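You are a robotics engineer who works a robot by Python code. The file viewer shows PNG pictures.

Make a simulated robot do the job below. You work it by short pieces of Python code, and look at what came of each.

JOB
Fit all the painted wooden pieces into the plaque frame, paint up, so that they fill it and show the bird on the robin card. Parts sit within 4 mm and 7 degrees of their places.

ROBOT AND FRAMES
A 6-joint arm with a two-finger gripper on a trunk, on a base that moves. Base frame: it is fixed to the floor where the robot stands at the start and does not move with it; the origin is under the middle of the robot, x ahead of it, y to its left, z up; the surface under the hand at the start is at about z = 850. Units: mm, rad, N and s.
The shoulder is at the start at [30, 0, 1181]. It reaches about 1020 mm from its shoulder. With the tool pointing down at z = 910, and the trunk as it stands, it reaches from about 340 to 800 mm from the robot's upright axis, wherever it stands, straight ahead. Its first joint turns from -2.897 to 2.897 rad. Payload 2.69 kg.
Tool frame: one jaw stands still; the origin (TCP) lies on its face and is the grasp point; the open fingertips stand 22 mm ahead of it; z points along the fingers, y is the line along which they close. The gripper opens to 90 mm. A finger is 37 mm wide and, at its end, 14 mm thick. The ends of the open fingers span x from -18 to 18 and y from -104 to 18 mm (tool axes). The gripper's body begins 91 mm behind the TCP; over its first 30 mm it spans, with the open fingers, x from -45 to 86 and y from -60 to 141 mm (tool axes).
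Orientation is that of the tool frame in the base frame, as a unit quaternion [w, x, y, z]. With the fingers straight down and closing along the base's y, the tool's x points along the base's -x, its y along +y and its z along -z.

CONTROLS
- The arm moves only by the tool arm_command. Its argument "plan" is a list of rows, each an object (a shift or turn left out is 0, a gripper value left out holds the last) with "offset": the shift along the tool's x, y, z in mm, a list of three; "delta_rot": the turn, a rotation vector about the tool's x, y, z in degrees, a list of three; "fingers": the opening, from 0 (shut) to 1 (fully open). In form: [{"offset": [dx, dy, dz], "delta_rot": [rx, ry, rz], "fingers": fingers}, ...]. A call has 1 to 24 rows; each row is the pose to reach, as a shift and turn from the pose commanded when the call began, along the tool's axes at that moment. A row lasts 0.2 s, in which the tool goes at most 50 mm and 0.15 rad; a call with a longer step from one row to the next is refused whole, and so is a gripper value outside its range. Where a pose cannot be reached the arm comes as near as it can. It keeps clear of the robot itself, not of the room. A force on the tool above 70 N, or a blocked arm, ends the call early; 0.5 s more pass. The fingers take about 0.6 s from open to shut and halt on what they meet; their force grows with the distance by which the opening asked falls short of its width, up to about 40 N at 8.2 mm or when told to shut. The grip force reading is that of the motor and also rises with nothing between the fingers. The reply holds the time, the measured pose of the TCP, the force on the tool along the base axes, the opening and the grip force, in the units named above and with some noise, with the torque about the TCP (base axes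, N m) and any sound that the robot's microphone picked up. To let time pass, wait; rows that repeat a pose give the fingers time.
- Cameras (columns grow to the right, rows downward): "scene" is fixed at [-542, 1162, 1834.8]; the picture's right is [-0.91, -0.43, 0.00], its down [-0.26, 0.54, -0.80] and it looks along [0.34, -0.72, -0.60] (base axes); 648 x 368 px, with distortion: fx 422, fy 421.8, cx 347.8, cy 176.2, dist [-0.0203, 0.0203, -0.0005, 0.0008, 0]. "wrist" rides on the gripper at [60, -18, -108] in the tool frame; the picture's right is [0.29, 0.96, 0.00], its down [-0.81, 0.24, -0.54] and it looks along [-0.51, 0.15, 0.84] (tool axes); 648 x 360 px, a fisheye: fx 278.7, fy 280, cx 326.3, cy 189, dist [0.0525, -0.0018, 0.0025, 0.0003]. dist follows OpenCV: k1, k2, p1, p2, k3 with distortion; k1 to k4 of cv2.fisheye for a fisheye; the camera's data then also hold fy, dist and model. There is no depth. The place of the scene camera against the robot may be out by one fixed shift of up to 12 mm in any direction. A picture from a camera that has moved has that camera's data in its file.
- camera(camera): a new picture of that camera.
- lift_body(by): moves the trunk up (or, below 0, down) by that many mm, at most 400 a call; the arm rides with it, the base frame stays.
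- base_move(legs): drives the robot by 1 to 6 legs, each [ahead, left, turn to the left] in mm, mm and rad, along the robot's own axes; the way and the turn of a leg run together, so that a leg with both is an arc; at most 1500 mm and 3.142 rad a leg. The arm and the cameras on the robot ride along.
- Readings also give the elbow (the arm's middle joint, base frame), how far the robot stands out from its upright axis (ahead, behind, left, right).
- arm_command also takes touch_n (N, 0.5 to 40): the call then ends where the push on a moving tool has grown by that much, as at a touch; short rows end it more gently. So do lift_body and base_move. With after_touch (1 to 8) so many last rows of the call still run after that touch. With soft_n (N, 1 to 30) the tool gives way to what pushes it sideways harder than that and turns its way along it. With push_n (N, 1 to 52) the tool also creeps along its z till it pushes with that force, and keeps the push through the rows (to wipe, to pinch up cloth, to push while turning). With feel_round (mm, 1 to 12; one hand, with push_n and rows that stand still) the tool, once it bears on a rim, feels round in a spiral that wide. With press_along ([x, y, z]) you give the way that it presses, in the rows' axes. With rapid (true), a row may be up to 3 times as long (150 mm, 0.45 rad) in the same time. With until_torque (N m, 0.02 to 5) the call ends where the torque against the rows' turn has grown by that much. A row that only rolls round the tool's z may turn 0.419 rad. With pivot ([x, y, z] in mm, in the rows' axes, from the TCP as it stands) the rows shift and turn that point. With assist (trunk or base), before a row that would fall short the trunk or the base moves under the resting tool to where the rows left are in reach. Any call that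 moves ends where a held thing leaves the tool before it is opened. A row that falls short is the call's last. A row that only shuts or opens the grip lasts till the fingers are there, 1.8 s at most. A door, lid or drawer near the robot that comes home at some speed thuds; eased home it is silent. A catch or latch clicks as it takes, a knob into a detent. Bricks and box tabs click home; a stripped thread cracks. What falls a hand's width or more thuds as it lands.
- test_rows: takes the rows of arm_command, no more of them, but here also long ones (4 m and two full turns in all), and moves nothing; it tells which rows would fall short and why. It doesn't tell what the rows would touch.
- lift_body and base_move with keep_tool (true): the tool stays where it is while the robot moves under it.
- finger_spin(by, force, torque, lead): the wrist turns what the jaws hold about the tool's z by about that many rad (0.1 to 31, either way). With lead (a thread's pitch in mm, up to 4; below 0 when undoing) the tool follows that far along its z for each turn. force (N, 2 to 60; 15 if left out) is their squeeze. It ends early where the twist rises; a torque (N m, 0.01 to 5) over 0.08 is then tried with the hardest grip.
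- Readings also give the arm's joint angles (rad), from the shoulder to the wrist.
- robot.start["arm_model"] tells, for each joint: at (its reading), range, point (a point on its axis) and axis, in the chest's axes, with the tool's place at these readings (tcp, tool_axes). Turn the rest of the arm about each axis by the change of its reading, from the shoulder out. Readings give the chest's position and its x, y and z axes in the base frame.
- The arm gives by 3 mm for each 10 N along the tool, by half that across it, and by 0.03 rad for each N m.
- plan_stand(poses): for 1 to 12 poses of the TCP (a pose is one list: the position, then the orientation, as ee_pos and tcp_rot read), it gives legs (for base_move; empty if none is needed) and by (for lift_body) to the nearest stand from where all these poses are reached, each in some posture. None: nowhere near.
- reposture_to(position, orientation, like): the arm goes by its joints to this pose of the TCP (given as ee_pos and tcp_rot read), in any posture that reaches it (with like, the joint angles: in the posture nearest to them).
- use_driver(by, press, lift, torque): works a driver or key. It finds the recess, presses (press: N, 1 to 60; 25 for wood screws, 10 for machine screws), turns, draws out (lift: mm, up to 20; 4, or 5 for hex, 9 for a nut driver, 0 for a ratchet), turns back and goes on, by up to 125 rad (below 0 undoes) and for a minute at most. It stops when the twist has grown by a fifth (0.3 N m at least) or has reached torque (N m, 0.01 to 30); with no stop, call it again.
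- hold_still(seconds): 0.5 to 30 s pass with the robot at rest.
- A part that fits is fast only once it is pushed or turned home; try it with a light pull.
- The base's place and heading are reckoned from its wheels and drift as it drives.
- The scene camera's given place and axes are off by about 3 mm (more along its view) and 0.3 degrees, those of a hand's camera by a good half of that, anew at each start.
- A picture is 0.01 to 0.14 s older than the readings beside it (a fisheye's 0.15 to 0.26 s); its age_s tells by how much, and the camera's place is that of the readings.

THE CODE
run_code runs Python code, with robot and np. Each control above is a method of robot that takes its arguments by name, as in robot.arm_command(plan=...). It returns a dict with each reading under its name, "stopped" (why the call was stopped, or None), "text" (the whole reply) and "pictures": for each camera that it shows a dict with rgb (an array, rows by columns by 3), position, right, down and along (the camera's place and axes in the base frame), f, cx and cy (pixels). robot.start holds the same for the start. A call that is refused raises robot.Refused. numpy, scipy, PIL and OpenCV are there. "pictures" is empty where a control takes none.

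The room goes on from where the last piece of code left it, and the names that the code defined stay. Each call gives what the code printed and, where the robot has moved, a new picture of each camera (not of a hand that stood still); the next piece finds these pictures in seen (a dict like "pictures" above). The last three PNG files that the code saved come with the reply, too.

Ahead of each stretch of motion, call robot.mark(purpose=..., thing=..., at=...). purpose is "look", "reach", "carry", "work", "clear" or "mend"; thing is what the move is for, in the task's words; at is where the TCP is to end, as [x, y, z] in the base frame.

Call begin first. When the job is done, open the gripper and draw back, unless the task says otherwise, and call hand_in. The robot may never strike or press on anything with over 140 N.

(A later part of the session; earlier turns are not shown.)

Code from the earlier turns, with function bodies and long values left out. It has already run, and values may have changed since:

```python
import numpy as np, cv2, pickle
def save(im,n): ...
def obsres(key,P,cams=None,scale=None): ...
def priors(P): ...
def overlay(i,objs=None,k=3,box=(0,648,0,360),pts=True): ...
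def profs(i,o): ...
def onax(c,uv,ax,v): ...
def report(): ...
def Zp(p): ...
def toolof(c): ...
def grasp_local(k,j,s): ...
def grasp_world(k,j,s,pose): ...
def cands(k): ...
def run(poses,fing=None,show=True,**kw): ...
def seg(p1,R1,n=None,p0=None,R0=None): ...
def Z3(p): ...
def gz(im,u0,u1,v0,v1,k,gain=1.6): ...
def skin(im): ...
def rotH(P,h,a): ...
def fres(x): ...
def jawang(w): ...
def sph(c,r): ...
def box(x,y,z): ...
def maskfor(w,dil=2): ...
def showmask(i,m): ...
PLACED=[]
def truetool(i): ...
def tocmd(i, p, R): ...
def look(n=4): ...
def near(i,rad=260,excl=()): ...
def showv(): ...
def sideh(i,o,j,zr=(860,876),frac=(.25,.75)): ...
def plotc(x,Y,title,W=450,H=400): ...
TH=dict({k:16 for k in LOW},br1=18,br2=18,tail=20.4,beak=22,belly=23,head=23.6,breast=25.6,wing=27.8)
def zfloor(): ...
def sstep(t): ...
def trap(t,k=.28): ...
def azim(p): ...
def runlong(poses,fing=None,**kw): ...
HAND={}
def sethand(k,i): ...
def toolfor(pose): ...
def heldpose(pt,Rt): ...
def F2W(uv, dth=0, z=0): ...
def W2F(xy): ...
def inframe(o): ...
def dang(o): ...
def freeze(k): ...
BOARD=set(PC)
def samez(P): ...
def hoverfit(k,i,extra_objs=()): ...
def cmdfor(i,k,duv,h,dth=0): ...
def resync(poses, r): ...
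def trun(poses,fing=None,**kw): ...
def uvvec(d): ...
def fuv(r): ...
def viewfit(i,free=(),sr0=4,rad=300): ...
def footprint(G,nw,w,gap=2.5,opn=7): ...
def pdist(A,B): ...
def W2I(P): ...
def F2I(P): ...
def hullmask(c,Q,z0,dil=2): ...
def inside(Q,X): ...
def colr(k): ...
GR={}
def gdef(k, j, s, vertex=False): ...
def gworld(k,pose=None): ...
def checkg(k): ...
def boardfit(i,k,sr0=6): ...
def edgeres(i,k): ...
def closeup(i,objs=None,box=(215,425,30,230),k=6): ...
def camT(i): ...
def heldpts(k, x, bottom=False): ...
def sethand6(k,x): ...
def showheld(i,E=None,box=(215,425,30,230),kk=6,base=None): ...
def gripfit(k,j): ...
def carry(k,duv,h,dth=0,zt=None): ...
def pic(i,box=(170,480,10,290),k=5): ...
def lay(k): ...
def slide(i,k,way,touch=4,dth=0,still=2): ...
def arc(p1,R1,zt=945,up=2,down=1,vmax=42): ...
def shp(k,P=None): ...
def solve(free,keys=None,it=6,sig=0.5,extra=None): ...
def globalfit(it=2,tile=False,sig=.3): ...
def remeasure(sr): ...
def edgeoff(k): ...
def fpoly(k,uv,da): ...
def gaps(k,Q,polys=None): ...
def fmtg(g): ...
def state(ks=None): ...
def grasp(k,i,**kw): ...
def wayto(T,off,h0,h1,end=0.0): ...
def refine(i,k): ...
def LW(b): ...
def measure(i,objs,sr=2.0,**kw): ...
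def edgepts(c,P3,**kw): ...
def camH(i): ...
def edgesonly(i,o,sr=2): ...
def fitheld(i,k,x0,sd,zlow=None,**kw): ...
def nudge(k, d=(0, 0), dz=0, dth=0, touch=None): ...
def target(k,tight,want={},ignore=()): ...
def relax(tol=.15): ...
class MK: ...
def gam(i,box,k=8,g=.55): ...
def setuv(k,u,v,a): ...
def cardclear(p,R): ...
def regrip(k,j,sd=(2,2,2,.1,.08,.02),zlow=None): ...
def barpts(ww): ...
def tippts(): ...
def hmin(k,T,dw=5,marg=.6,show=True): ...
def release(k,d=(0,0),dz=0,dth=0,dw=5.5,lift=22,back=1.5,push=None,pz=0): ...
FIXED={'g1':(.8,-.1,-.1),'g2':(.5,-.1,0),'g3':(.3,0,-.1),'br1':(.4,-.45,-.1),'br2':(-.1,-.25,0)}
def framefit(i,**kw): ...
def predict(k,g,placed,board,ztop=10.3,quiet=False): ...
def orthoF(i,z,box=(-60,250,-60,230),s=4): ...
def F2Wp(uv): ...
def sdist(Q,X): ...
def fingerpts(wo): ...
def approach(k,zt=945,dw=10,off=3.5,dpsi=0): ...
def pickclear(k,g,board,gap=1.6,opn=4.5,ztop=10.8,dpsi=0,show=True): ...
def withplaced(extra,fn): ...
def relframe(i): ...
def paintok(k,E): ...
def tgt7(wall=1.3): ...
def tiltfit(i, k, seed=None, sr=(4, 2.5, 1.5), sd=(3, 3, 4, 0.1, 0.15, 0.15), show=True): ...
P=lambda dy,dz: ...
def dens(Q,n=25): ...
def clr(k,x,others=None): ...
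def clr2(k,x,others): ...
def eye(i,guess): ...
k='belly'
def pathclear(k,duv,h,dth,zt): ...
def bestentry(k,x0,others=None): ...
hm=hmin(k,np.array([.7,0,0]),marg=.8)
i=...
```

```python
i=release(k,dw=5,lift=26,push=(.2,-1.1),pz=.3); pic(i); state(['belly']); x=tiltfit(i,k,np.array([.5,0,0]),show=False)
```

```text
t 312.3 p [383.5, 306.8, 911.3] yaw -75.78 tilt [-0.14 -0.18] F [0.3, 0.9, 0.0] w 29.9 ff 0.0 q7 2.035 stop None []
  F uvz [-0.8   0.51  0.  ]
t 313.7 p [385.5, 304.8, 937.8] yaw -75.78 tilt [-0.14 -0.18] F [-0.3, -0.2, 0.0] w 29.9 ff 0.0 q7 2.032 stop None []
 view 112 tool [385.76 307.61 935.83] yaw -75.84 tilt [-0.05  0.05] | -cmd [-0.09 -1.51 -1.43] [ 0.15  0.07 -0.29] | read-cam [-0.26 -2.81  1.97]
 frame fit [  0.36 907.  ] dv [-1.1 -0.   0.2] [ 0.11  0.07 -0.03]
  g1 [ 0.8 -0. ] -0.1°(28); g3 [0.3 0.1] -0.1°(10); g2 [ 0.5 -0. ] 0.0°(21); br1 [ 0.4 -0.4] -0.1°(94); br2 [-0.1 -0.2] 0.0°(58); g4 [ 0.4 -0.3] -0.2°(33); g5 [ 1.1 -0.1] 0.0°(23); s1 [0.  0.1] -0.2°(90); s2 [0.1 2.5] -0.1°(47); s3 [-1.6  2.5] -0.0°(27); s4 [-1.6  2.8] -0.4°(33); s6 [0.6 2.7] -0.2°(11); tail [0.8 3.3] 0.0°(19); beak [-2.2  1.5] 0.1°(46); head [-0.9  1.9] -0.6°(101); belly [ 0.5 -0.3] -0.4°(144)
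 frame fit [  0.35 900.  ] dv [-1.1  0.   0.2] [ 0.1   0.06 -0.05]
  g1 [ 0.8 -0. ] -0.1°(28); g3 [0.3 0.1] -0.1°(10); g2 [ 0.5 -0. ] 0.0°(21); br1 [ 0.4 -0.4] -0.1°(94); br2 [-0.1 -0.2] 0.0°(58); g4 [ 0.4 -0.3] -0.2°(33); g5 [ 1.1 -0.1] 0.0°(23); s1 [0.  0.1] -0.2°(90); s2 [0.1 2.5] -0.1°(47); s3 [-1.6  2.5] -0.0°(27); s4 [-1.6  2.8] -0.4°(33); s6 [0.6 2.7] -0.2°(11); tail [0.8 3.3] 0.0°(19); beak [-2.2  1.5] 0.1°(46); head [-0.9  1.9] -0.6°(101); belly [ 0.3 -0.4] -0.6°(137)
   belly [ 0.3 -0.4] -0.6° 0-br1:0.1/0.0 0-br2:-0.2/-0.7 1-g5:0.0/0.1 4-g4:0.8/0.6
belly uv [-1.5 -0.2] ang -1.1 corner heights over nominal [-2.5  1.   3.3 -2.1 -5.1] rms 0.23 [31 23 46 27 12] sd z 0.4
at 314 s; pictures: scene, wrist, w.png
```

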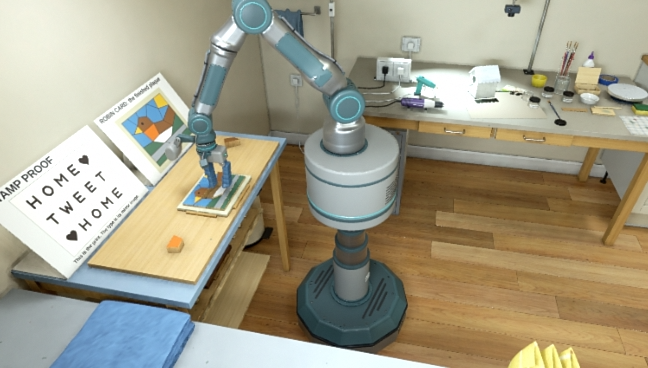

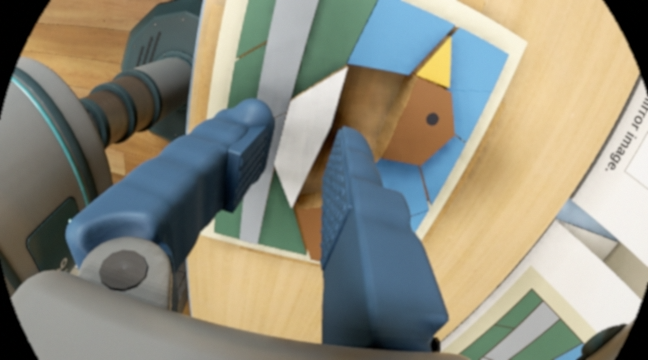

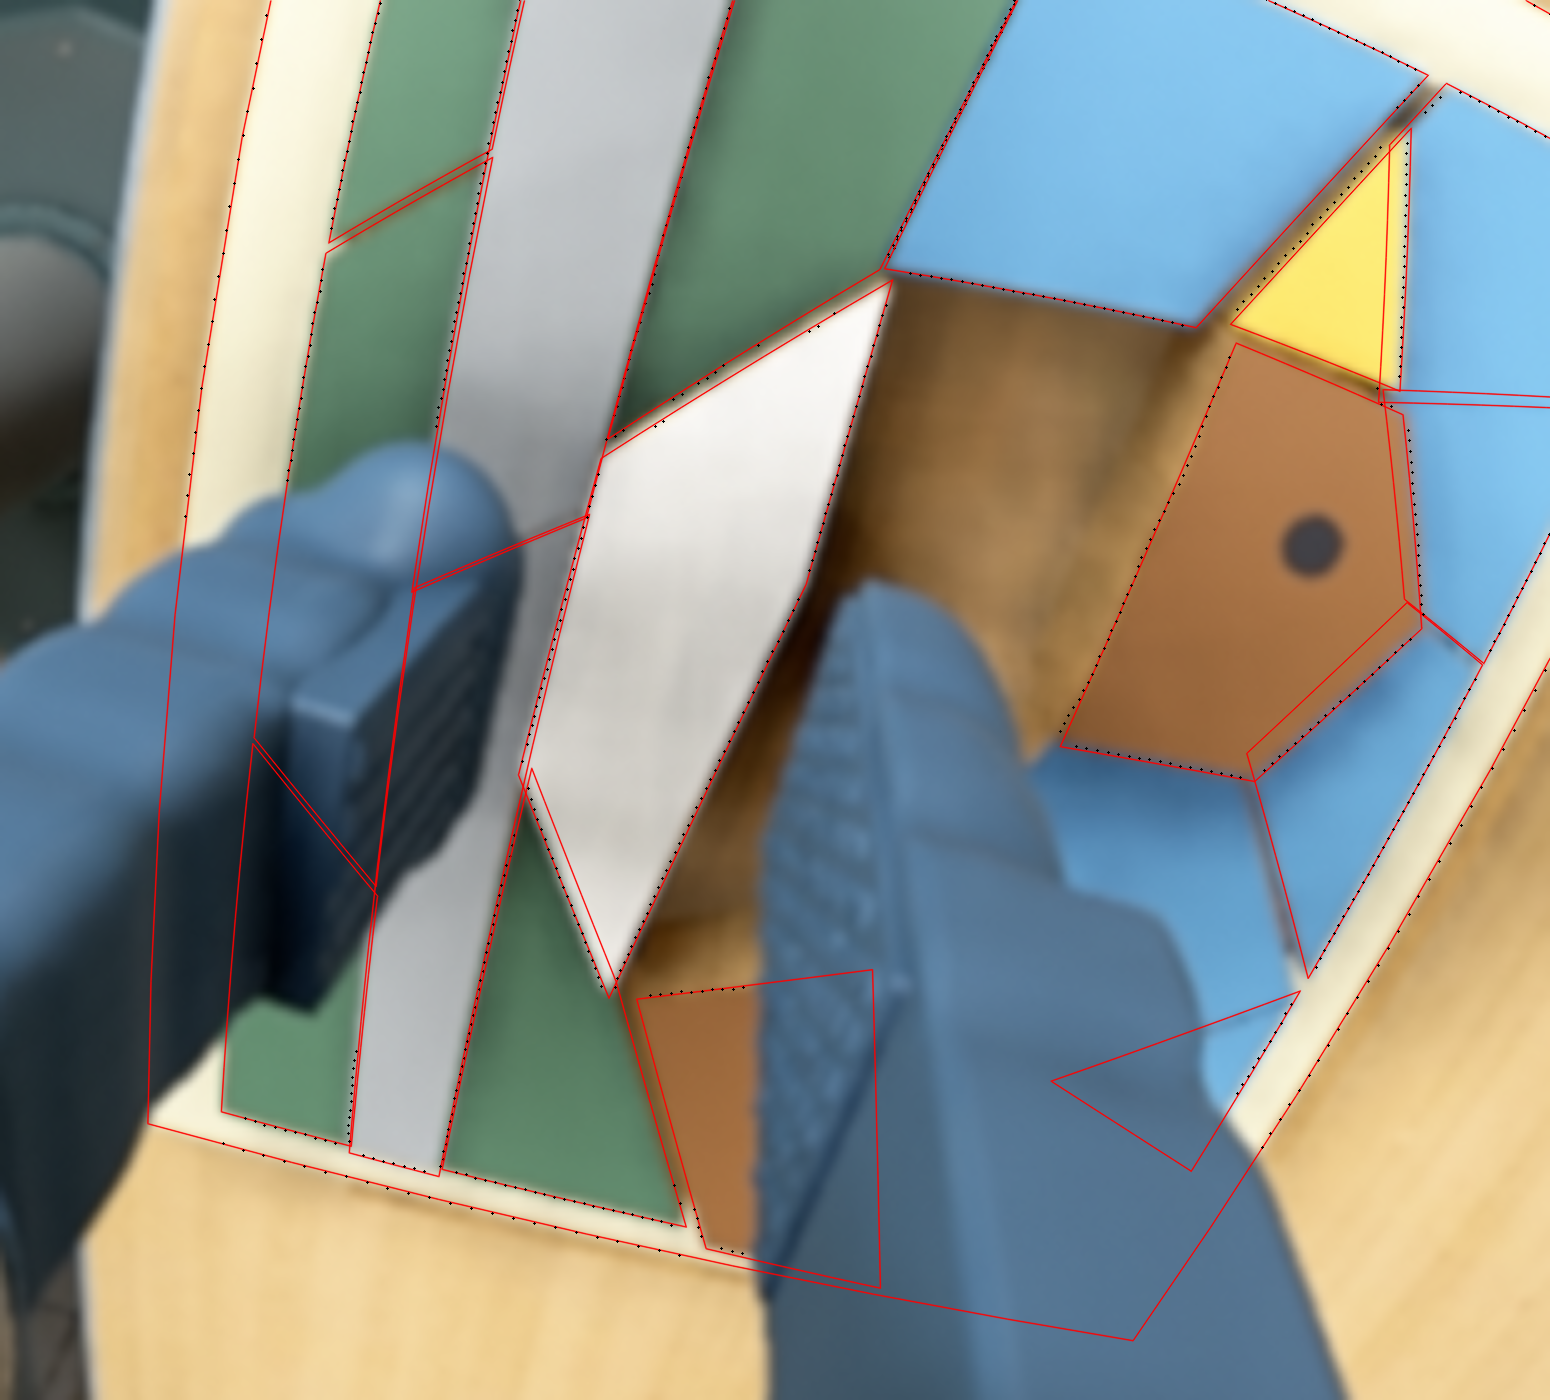

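```python
setuv('belly',.4,-.3,-.4); FIXED['belly']=(.4,-.3,-.4)
k='wing'; GR[k]=(0,18,True); predict(k,GR[k],PLACED,BOARD,ztop=11); pickclear(k,GR[k],BOARD,2,6,11)
i=approach(k,dw=8,off=3); refine(i,k); save(overlay(i),'w.png')
```

```text
wing   (0, 18, True)  w 34 | pick r 575 q7  128 fixed fo 204 moving fo 155 card 112 | place q7  119 turn   -9 h moving 4.5 belly fixed 10.3 head
wing (0, 18, True) 0 w 34.4 q7 128 moving [] fixed [('rim', 207.1)]
Traceback (most recent call last):
  File "code169", line 2, in <module>
    k='wing'; GR[k]=(0,18,True); predict(k,GR[k],PLACED,BOARD,ztop=11); pickclear(k,GR[k],BOARD,2,6,11)
                                                                        ~~~~~~~~~^^^^^^^^^^^^^^^^^^^^^^
  File "code94", line 17, in pickclear
    return out[0][0][0],out[1][0][0]
           ~~~~~~^^^
IndexError: list index out of range
at 314 s; pictures: none, as the robot has not moved
```

```python
i=approach(k,dw=8,off=3); refine(i,k); save(overlay(i),'w.png')
```

```text
t 317.8 p [574.2, 10.8, 927.7] yaw -126.92 tilt [-0.05  0.1 ] F [0.3, 0.2, 0.2] w 42.2 ff 0.0 q7 2.231 stop None []
 view 113 tool [574.97  13.34 926.72] yaw -126.87 tilt [0.03 0.18] | -cmd [-1.84 -0.46 -2.37] [ 0.18 -0.03 -0.06] | read-cam [-0.77 -2.54  0.98]
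 fit [  0.4 748. ] wing pts 120 edge res mm {0: -0.02, 1: -0.01, 2: -0.09, 3: -0.01} moved [-0.03  0.05  0.06] dv [ 1.  -0.7  1. ]
 in tool [[19.4, -37.7, 34.5], [-44.6, -37.5, 34.4], [-26.0, -9.4, 34.4], [12.5, -3.2, 34.5]]
 global [   0.23 9425.  ] fd [189.94 152.05 220.6  183.  ] wing {0: -0.01, 1: -0.01, 2: -0.04, 3: -0.01} top 28.3 edge off [[-0.1, 0.1], [-0.3, 0.0], [0.3, -0.3], [-0.5, -0.0]]
at 318 s; pictures: scene, wrist, w.png
```

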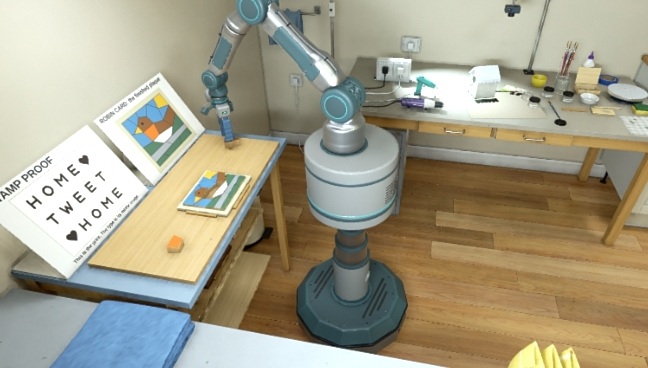

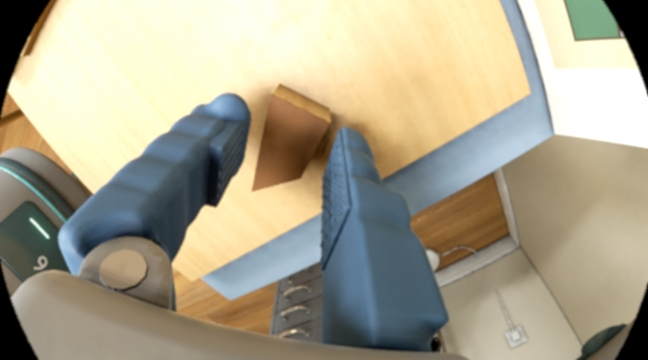

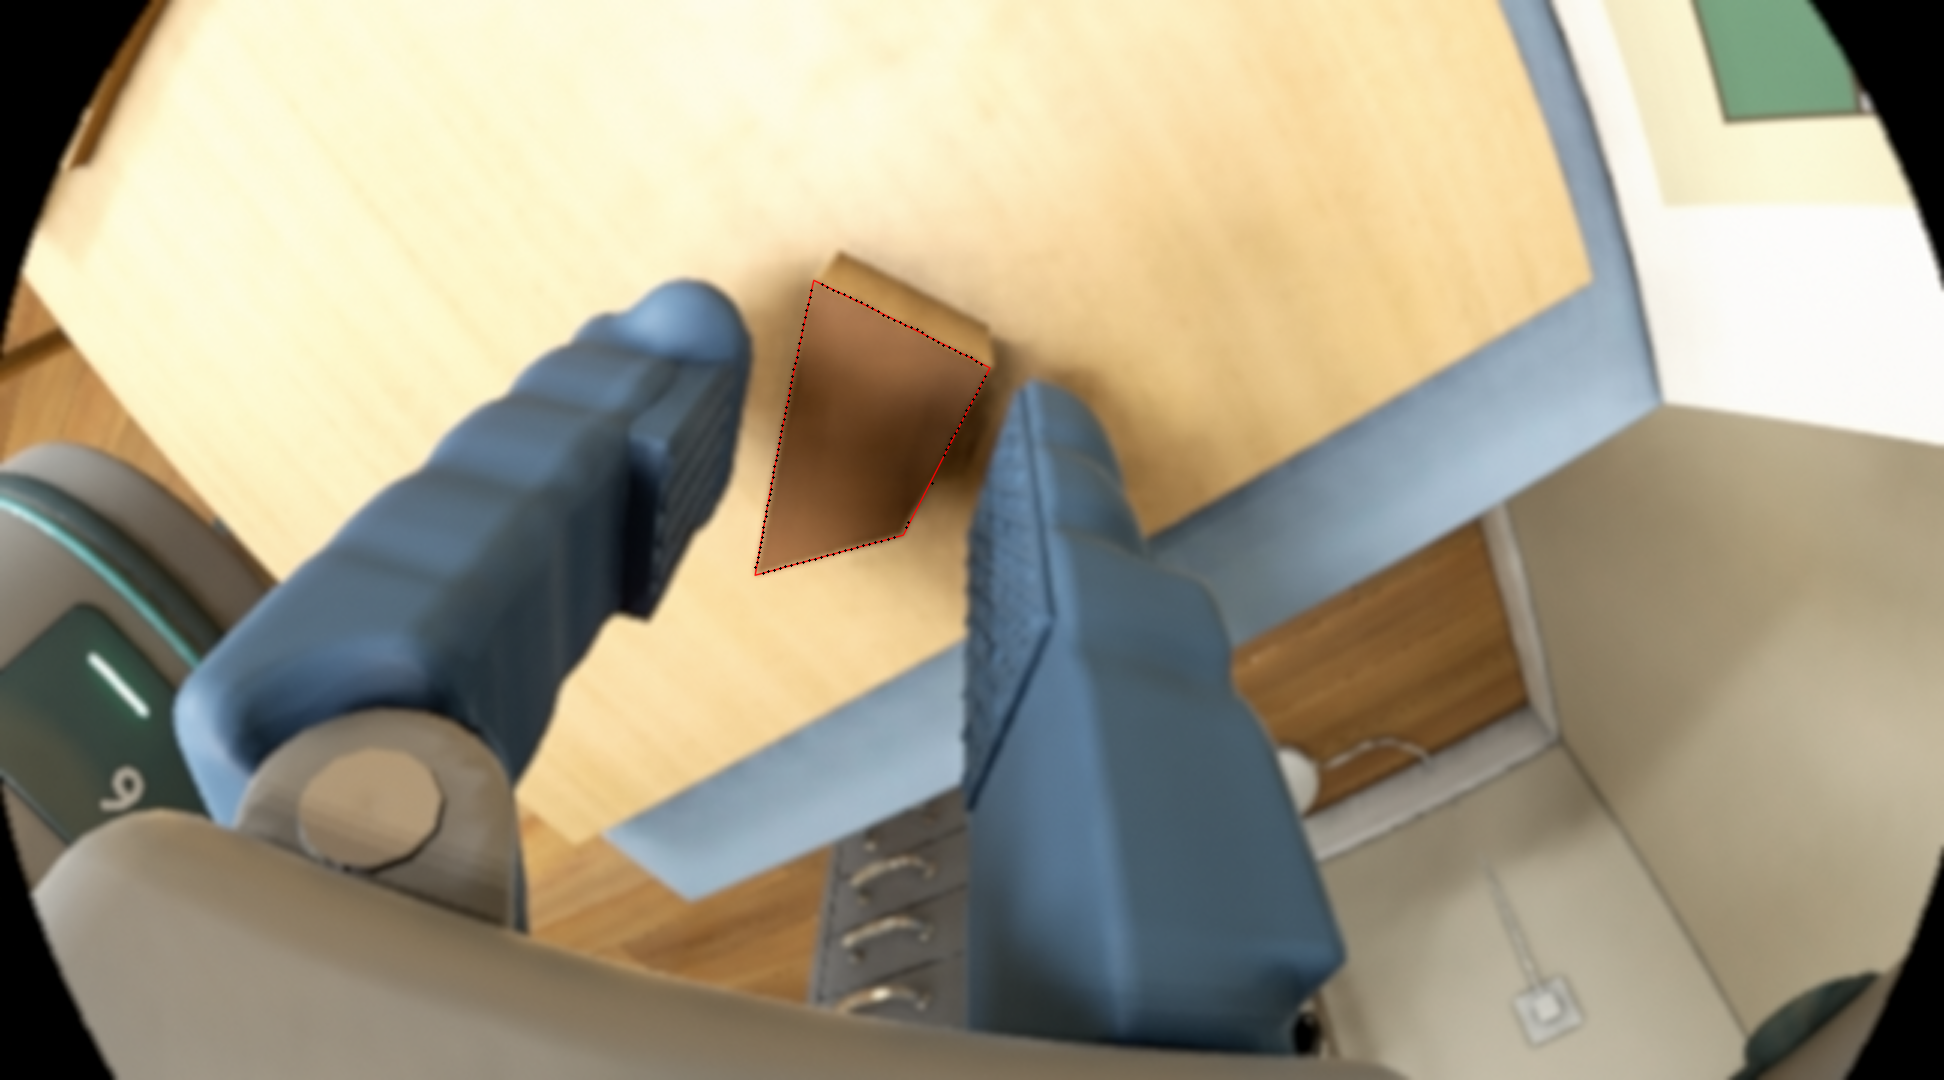

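```python
TH['wing']=28
j=grasp(k,i,ztop=11,gap=2,sq=3.8)
```

```text
t 320.1 p [573.4, 13.4, 904.0] yaw -126.92 tilt [-0.2   0.15] F [0.2, -0.2, 1.3] w 33.5 ff 12.2 q7 2.232 stop None []
 view 114 tool [574.18  13.93 902.73] yaw -126.97 tilt [-0.07  0.2 ] | -cmd [-2.71 -1.84 -2.95] [ 0.32  0.02 -0.35] | read-cam [-0.78 -0.53  1.27]
 held [ 0.15 82.  ] {0: 0.02, 1: 0.03, 2: -0.29, 3: 0.02} in tool [[18.7, -33.4, 10.3], [-45.3, -33.6, 10.2], [-27.0, -5.5, 10.1], [11.4, 1.1, 10.2]]
 grip: rms 0.13 n 80 t [  7.38 -20.61 -10.32] roll,pitch [-1.  -0.3] sd [0.16 0.18 0.37] [0.3 0.9 0.4] top z [10.2  9.9 10.5 10.8]
at 320 s; pictures: scene, wrist, w.png
```

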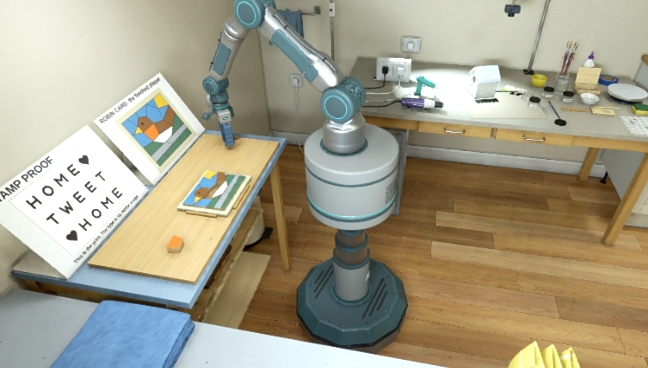

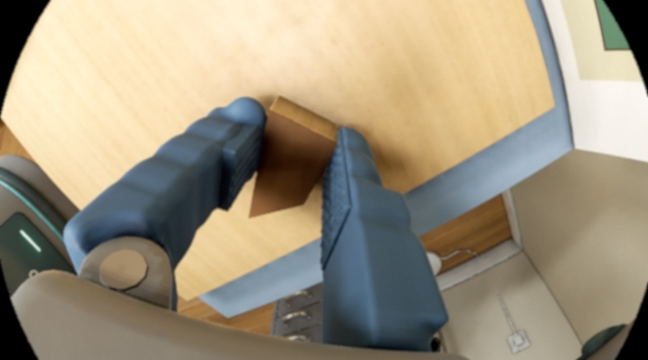

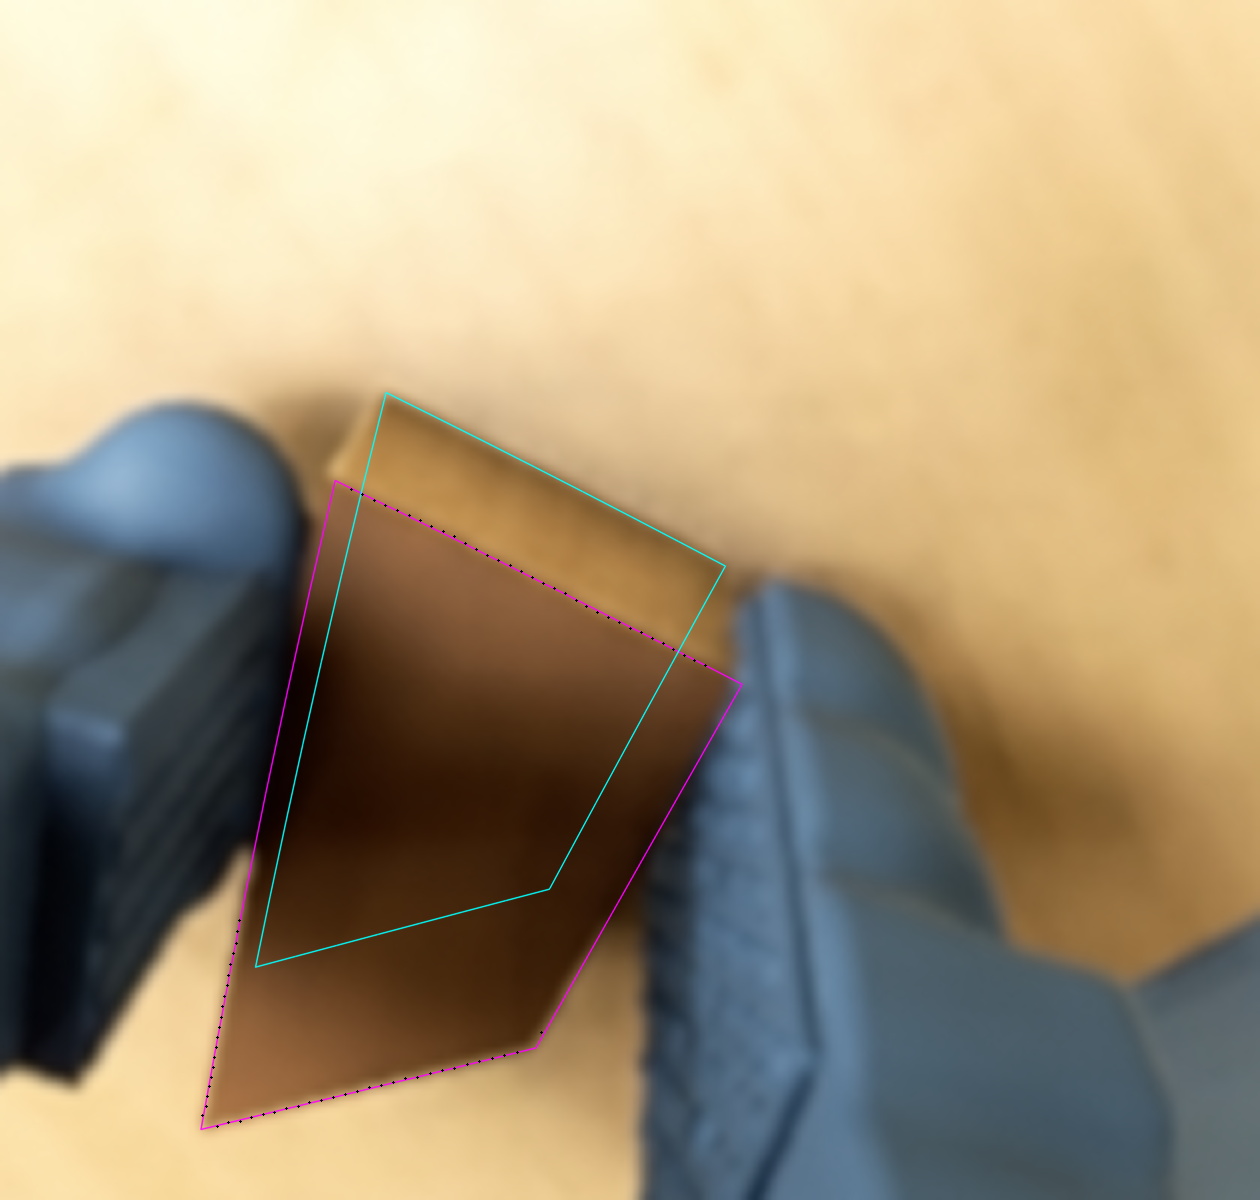

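```python
NB=['belly','tail','s5','head','g5','s7']
xe=bestentry(k,[0,1.2,0],NB); print(xe.round(2),clr(k,xe))
for x_ in ([0,1.2,0],[-.5,1.2,0],[-1,1,0],[2,0,-.3]): print(x_,clr(k,x_))
T=target(k,[0,1]); hmin(k,T); hmin(k,xe)
print(pathclear(k,xe[:2],27,xe[2],946))
```

```text
[-0.49  0.81  0.16] {'g5': 2.06, 's7': 2.77, 'tail': 2.19, 's5': 1.23, 'head': 1.75, 'belly': 1.25}
[0, 1.2, 0] {'g5': 2.07, 's7': 2.24, 'tail': 1.66, 's5': 0.76, 'head': 2.07, 'belly': 1.59}
[-0.5, 1.2, 0] {'g5': 2.33, 's7': 2.48, 'tail': 2.11, 's5': 0.91, 'head': 1.6, 'belly': 1.52}
[-1, 1, 0] {'g5': 2.42, 's7': 2.94, 'tail': 2.65, 's5': 1.26, 'head': 1.26, 'belly': 1.26}
[2, 0, -0.3] {'g5': -0.11, 's7': 2.87, 'tail': 0.53, 's5': 1.4, 'head': 4.45, 'belly': 0.46}
 target wing [ 2.81 -0.8   0.05] 0-belly:0.1/-0.0 1-tail:-0.0/0.2 2-s5:1.8/2.7
 hmin moving 4.5 (belly) fixed 8.0 (head)
 hmin moving 4.5 (belly) fixed 9.1 (head)
[(14.5, 'tail'), (12.9, 'tail'), (9.6, 'belly'), (6.0, 'head'), (4.4, 'head'), (3.8, 'head'), (3.2, 'head'), (3.1, 'head'), (3.0, 'head'), (3.0, 'head'), (3.0, 'head')]
at 320 s; pictures: none, as the robot has not moved
```

```python
i=carry(k,np.array([0,1.2]),26.5,0,zt=944); pic(i); print(clr(k,[*HAND['uv'],HAND['da']]))
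```

```text
t 324.1 p [418.8, 299.8, 936.9] yaw -82.94 tilt [-0.4  -0.11] F [-0.3, -0.6, 0.2] w 33.5 ff 11.7 q7 2.098 stop None []
 view 115 tool [419.61 301.79 936.96] yaw -83.07 tilt [-0.2   0.17] | -cmd [0.46 0.74 0.58] [ 0.16  0.2  -0.34] | read-cam [-0.81 -1.99 -0.06]
 frame fit [  0.39 661.  ] dv [-0.2 -0.9 -0.9] [ 0.05  0.08 -0.01]
  g1 [ 0.8 -0. ] -0.1°(19); g2 [ 0.5 -0. ] 0.0°(38); br1 [ 0.4 -0.4] -0.1°(84); br2 [-0.1 -0.2] 0.0°(16); g4 [ 0.4 -0.3] -0.2°(11); g5 [ 1.1 -0.1] 0.0°(23); s1 [0. 0.] -0.2°(42); s2 [0.1 2.5] -0.1°(13); s3 [-1.6  2.5] -0.0°(30); s4 [-1.6  2.8] -0.4°(38); s6 [0.6 2.7] -0.2°(8); tail [0.8 3.3] 0.0°(34); beak [-2.2  1.5] 0.1°(24); head [-0.9  1.9] -0.6°(110); belly [ 0.4 -0.3] -0.4°(73)
  held wing rms 0.09 n 50 slip [ 0.05  0.05 -0.  ] roll,pitch [-1.2 -0.3] | underside uv [-0.06  1.16] ang -0.35 above floor 26.1
  gaps 0-belly:1.9/1.3 1-tail:1.9/1.9 2-s5:0.9/1.5
{'g5': 1.94, 's7': 2.39, 'tail': 1.89, 's5': 0.92, 'head': 2.13, 'belly': 1.31}
at 324 s; pictures: scene, wrist, w.png
```

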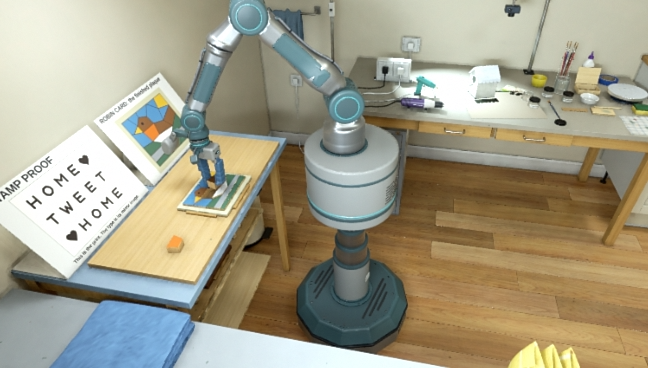

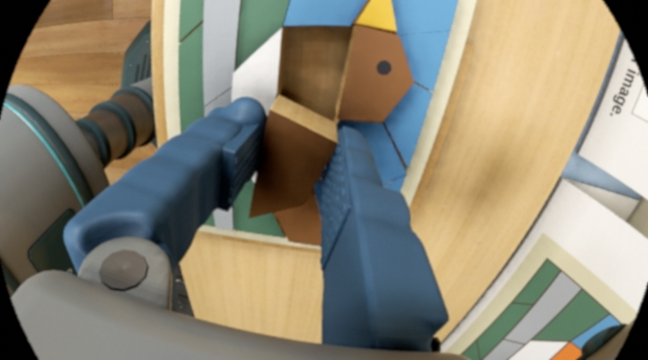

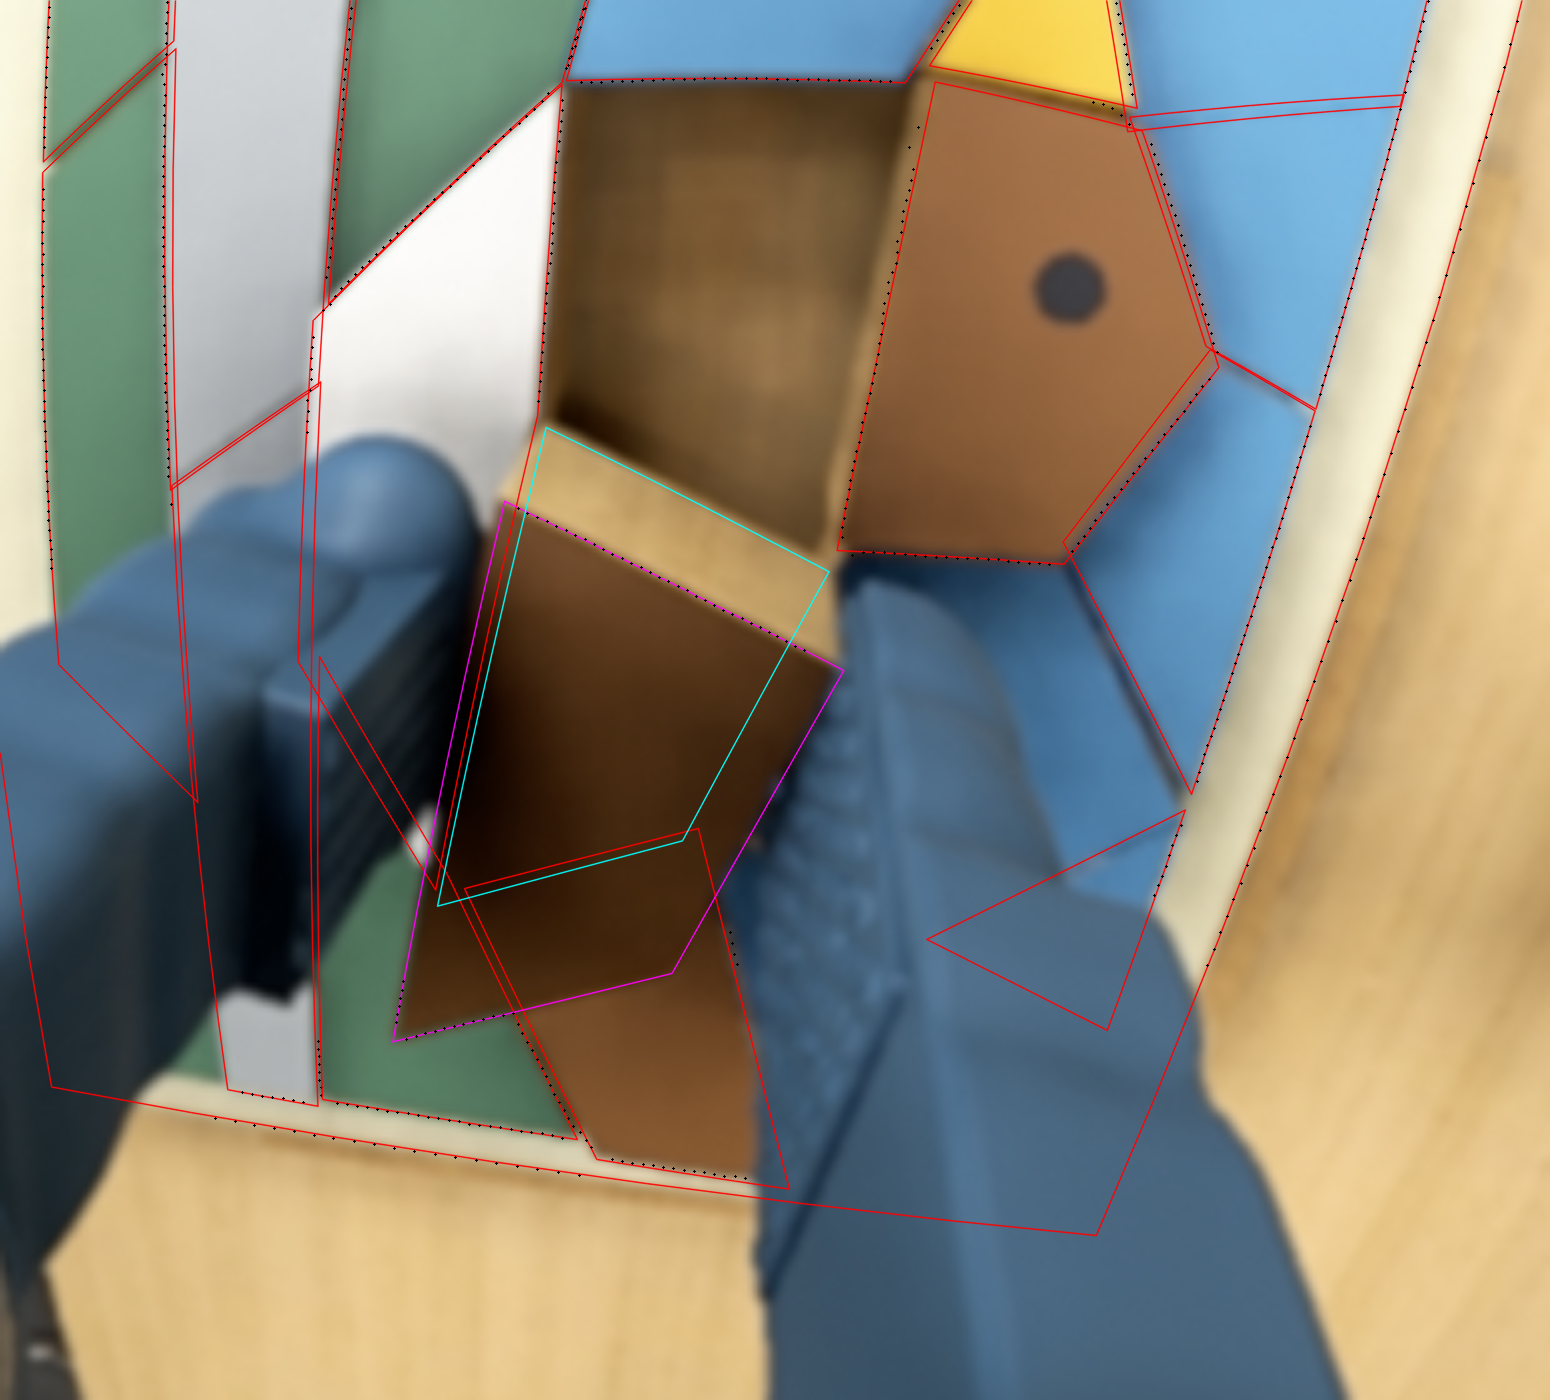

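```python
T=np.array([2.0,.1,-.1]); hm=hmin(k,T,marg=1.); print(hm)
i=slide(i,k,[((.2,1.4),23.5,-.2),((.2,1.3),20.5,-.2),((.2,.7),18,-.2),((.2,.6),15,-.2),((.8,.5),12,-.2),((1.6,.2),hm+.6,-.1),(T[:2],hm,-.1)],touch=3,still=1); pic(i); print(clr(k,[*HAND['uv'],HAND['da']]))
```

```text
hmin moving 4.4 (belly) fixed 9.1 (head)
10.074446473629337
t 325.9 p [416.3, 298.0, 919.1] yaw -83.03 tilt [ 0.34 -0.3 ] F [1.9, 0.5, 0.0] w 33.5 ff 11.6 q7 2.124 stop None []
  F uvz [-0.02  1.96  0.  ] T [0.05, -0.03, 0.01]
 view 116 tool [417.83 298.95 919.76] yaw -83.14 tilt [ 0.47 -0.16] | -cmd [-0.7   0.03 -0.61] [ 0.05 -0.18 -0.65] | read-cam [-1.53 -0.95 -0.66]
 frame fit [  0.46 715.  ] dv [-0.5 -0.6  0.2] [0.16 0.19 0.06]
  g1 [ 0.8 -0. ] -0.1°(19); g2 [ 0.5 -0. ] 0.0°(41); br1 [ 0.4 -0.4] -0.1°(88); br2 [-0.1 -0.2] 0.0°(25); g4 [ 0.4 -0.3] -0.2°(10); g5 [ 1.1 -0.1] 0.0°(25); s1 [0. 0.] -0.2°(45); s2 [0.1 2.5] -0.1°(13); s3 [-1.6  2.6] -0.1°(33); s4 [-1.6  2.8] -0.4°(41); s6 [0.6 2.7] -0.2°(8); tail [0.8 3.3] 0.0°(35); beak [-2.2  1.5] 0.1°(21); head [-0.9  1.9] -0.6°(123); belly [ 0.4 -0.3] -0.4°(81)
  held wing rms 0.08 n 49 slip [0.07 0.1  0.01] roll,pitch [-1.3 -0.4] | underside uv [ 1.83 -1.49] ang -0.33 above floor 9.6
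  gaps 0-belly:-0.5/-1.1 1-tail:1.3/1.3 2-s5:2.9/3.5
{'g5': -1.31, 's7': 4.35, 'tail': 1.33, 's5': 2.88, 'head': 5.08, 'belly': -1.04}
at 326 s; pictures: scene, wrist, w.png
```

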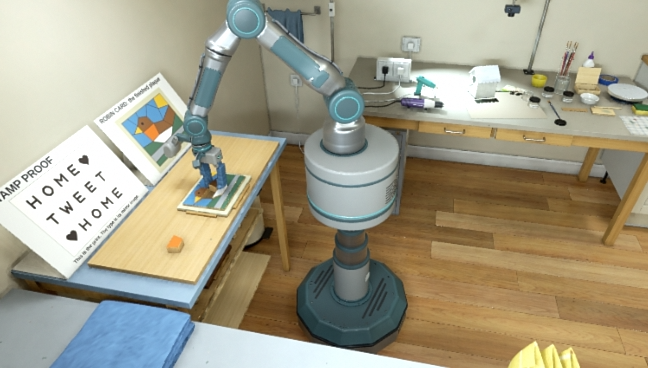

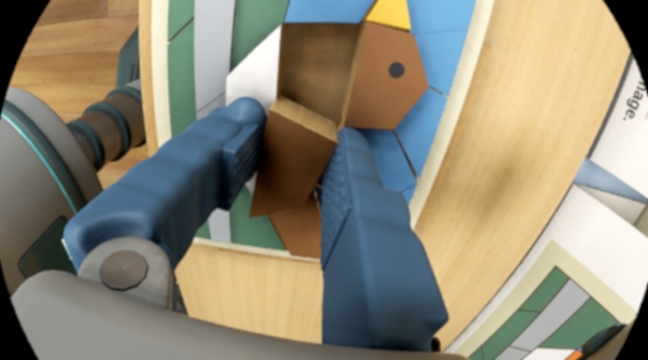

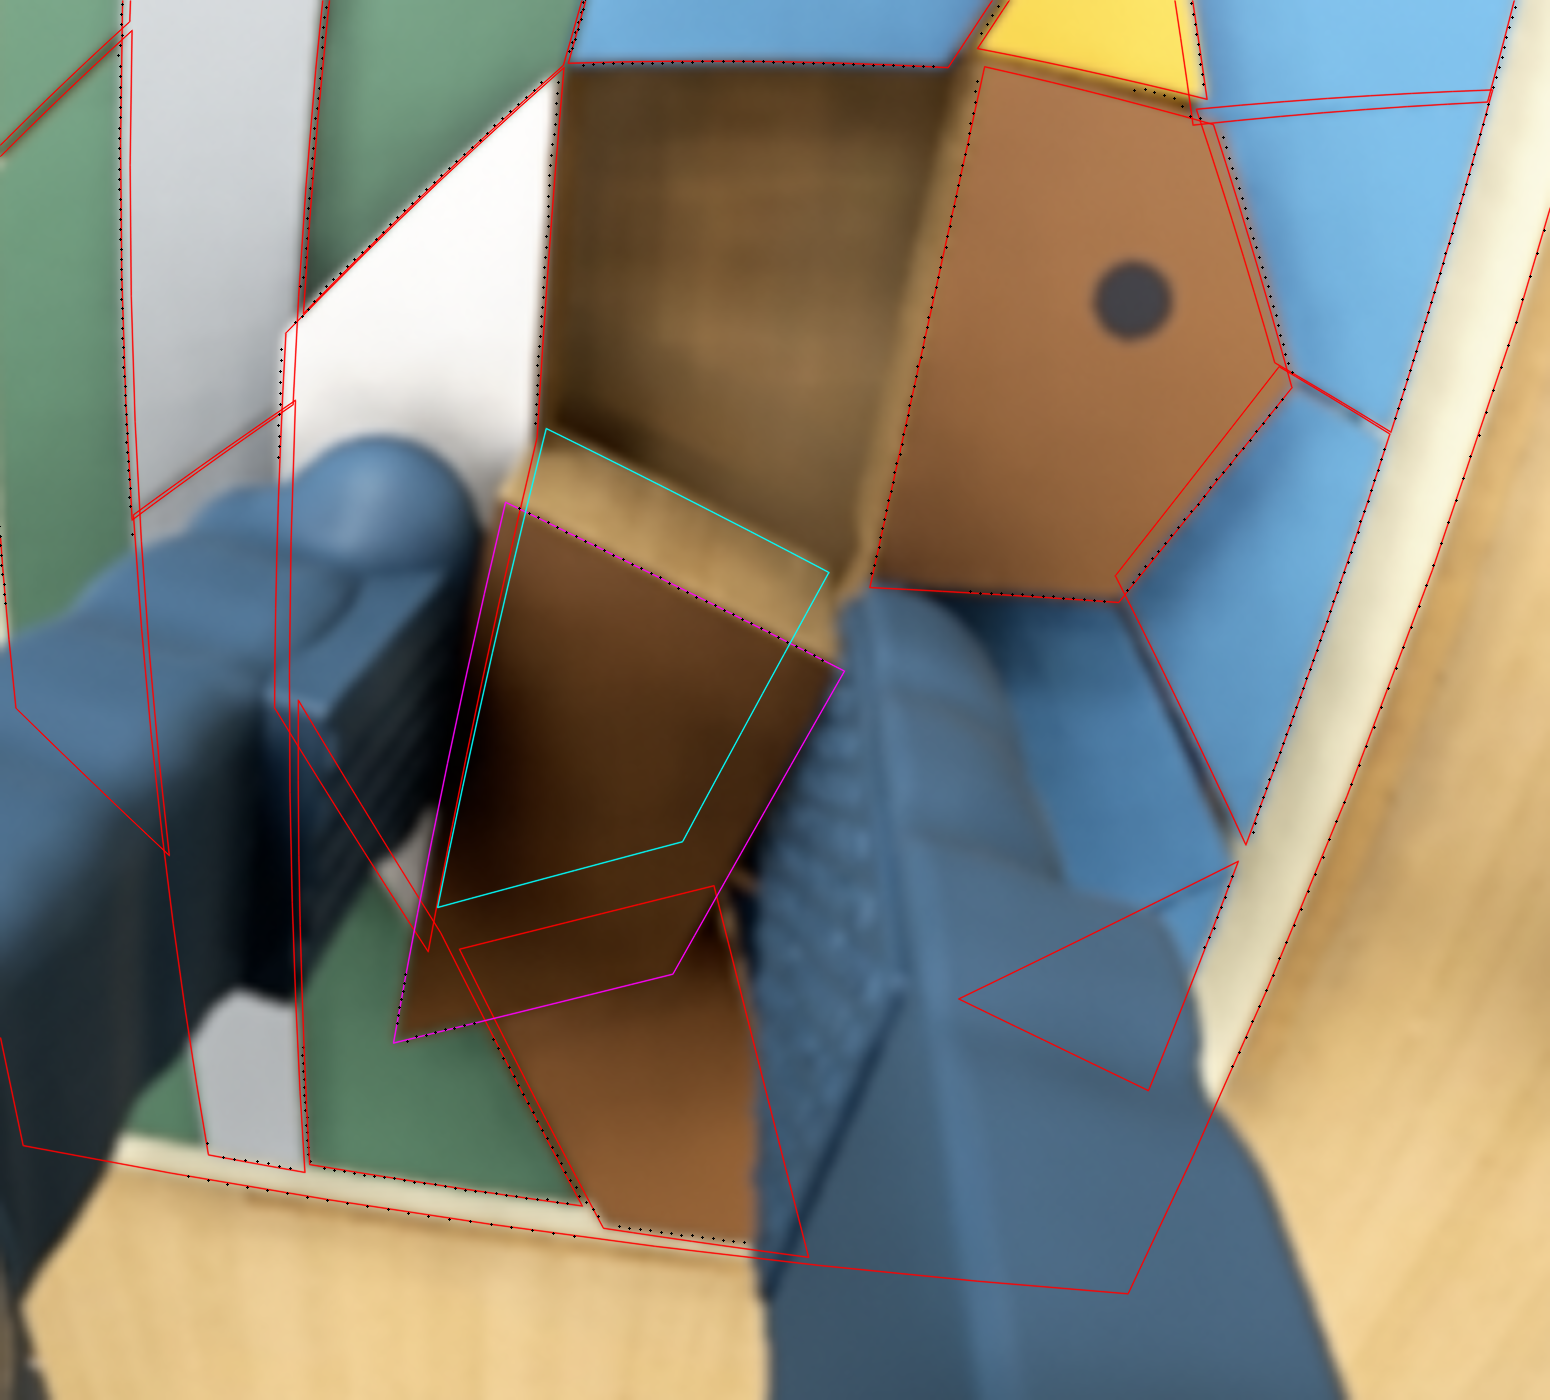

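```python
i=release(k,(.5,1.9),.3,dw=5,lift=22,back=1.2); pic(i); state(['wing','belly']); x=tiltfit(i,k,np.array([2,-.5,0]),show=False)
```

```text
t 326.8 p [418.1, 296.9, 920.0] yaw -82.71 tilt [ 0.26 -0.23] F [0.0, 0.2, -0.5] w 33.5 ff 11.7 q7 2.112 stop None []
  F uvz [-0.19  0.05 -0.5 ]
t 328.8 p [419.4, 297.9, 942.4] yaw -82.71 tilt [ 0.1  -0.24] F [0.2, -0.7, -0.2] w 38.5 ff 0.0 q7 2.108 stop None []
 view 117 tool [420.82 299.49 942.43] yaw -82.55 tilt [ 0.27 -0.22] | -cmd [-0.86  0.44 -0.23] [-0.01  0.02 -0.07] | read-cam [-1.42 -1.59 -0.03]
 frame fit [  0.49 731.  ] dv [ 0.2 -2.3 -0. ] [ 0.09  0.31 -0.03]
  g1 [ 0.8 -0. ] -0.1°(14); g2 [ 0.5 -0. ] 0.0°(39); br1 [ 0.4 -0.4] -0.1°(74); br2 [-0.1 -0.2] 0.0°(20); g4 [ 0.4 -0.3] -0.2°(7); g5 [ 1.1 -0.1] 0.0°(23); s1 [0. 0.] -0.2°(37); s2 [0.1 2.5] -0.1°(10); s3 [-1.6  2.5] -0.1°(29); s4 [-1.6  2.8] -0.4°(37); s6 [0.6 2.7] -0.2°(12); tail [0.8 3.3] 0.0°(47); beak [-2.2  1.5] 0.1°(16); head [-0.9  1.9] -0.6°(108); belly [ 0.4 -0.3] -0.4°(74); wing [1.6 0.5] -0.6°(89)
 frame fit [  0.48 732.  ] dv [ 0.2 -2.3 -0.1] [ 0.09  0.32 -0.03]
  g1 [ 0.8 -0. ] -0.1°(15); g2 [ 0.5 -0. ] 0.0°(39); br1 [ 0.4 -0.4] -0.1°(74); br2 [-0.1 -0.2] 0.0°(20); g4 [ 0.4 -0.3] -0.2°(7); g5 [ 1.1 -0.1] 0.0°(23); s1 [0. 0.] -0.2°(37); s2 [0.1 2.5] -0.1°(10); s3 [-1.6  2.5] -0.1°(29); s4 [-1.6  2.8] -0.4°(37); s6 [0.6 2.7] -0.2°(12); tail [0.8 3.3] 0.0°(47); beak [-2.2  1.5] 0.1°(16); head [-0.9  1.9] -0.6°(108); belly [ 0.4 -0.3] -0.4°(74); wing [1.5 0.6] -0.8°(89)
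   wing [1.5 0.6] -0.8° 0-belly:1.7/0.7 1-tail:1.0/0.7 2-s5:1.1/1.4
   belly [ 0.4 -0.3] -0.4° 0-br1:0.1/0.1 0-br2:-0.2/-0.5 1-g5:0.1/0.3 2-wing:0.7/1.7 4-g4:0.8/0.7
wing uv [-1.6  0.6] ang 0.3 corner heights over nominal [10.9  2.3  3.9  8.9] rms 0.39 [45 18 27 28] sd z 0.4
at 329 s; pictures: scene, wrist, w.png
```

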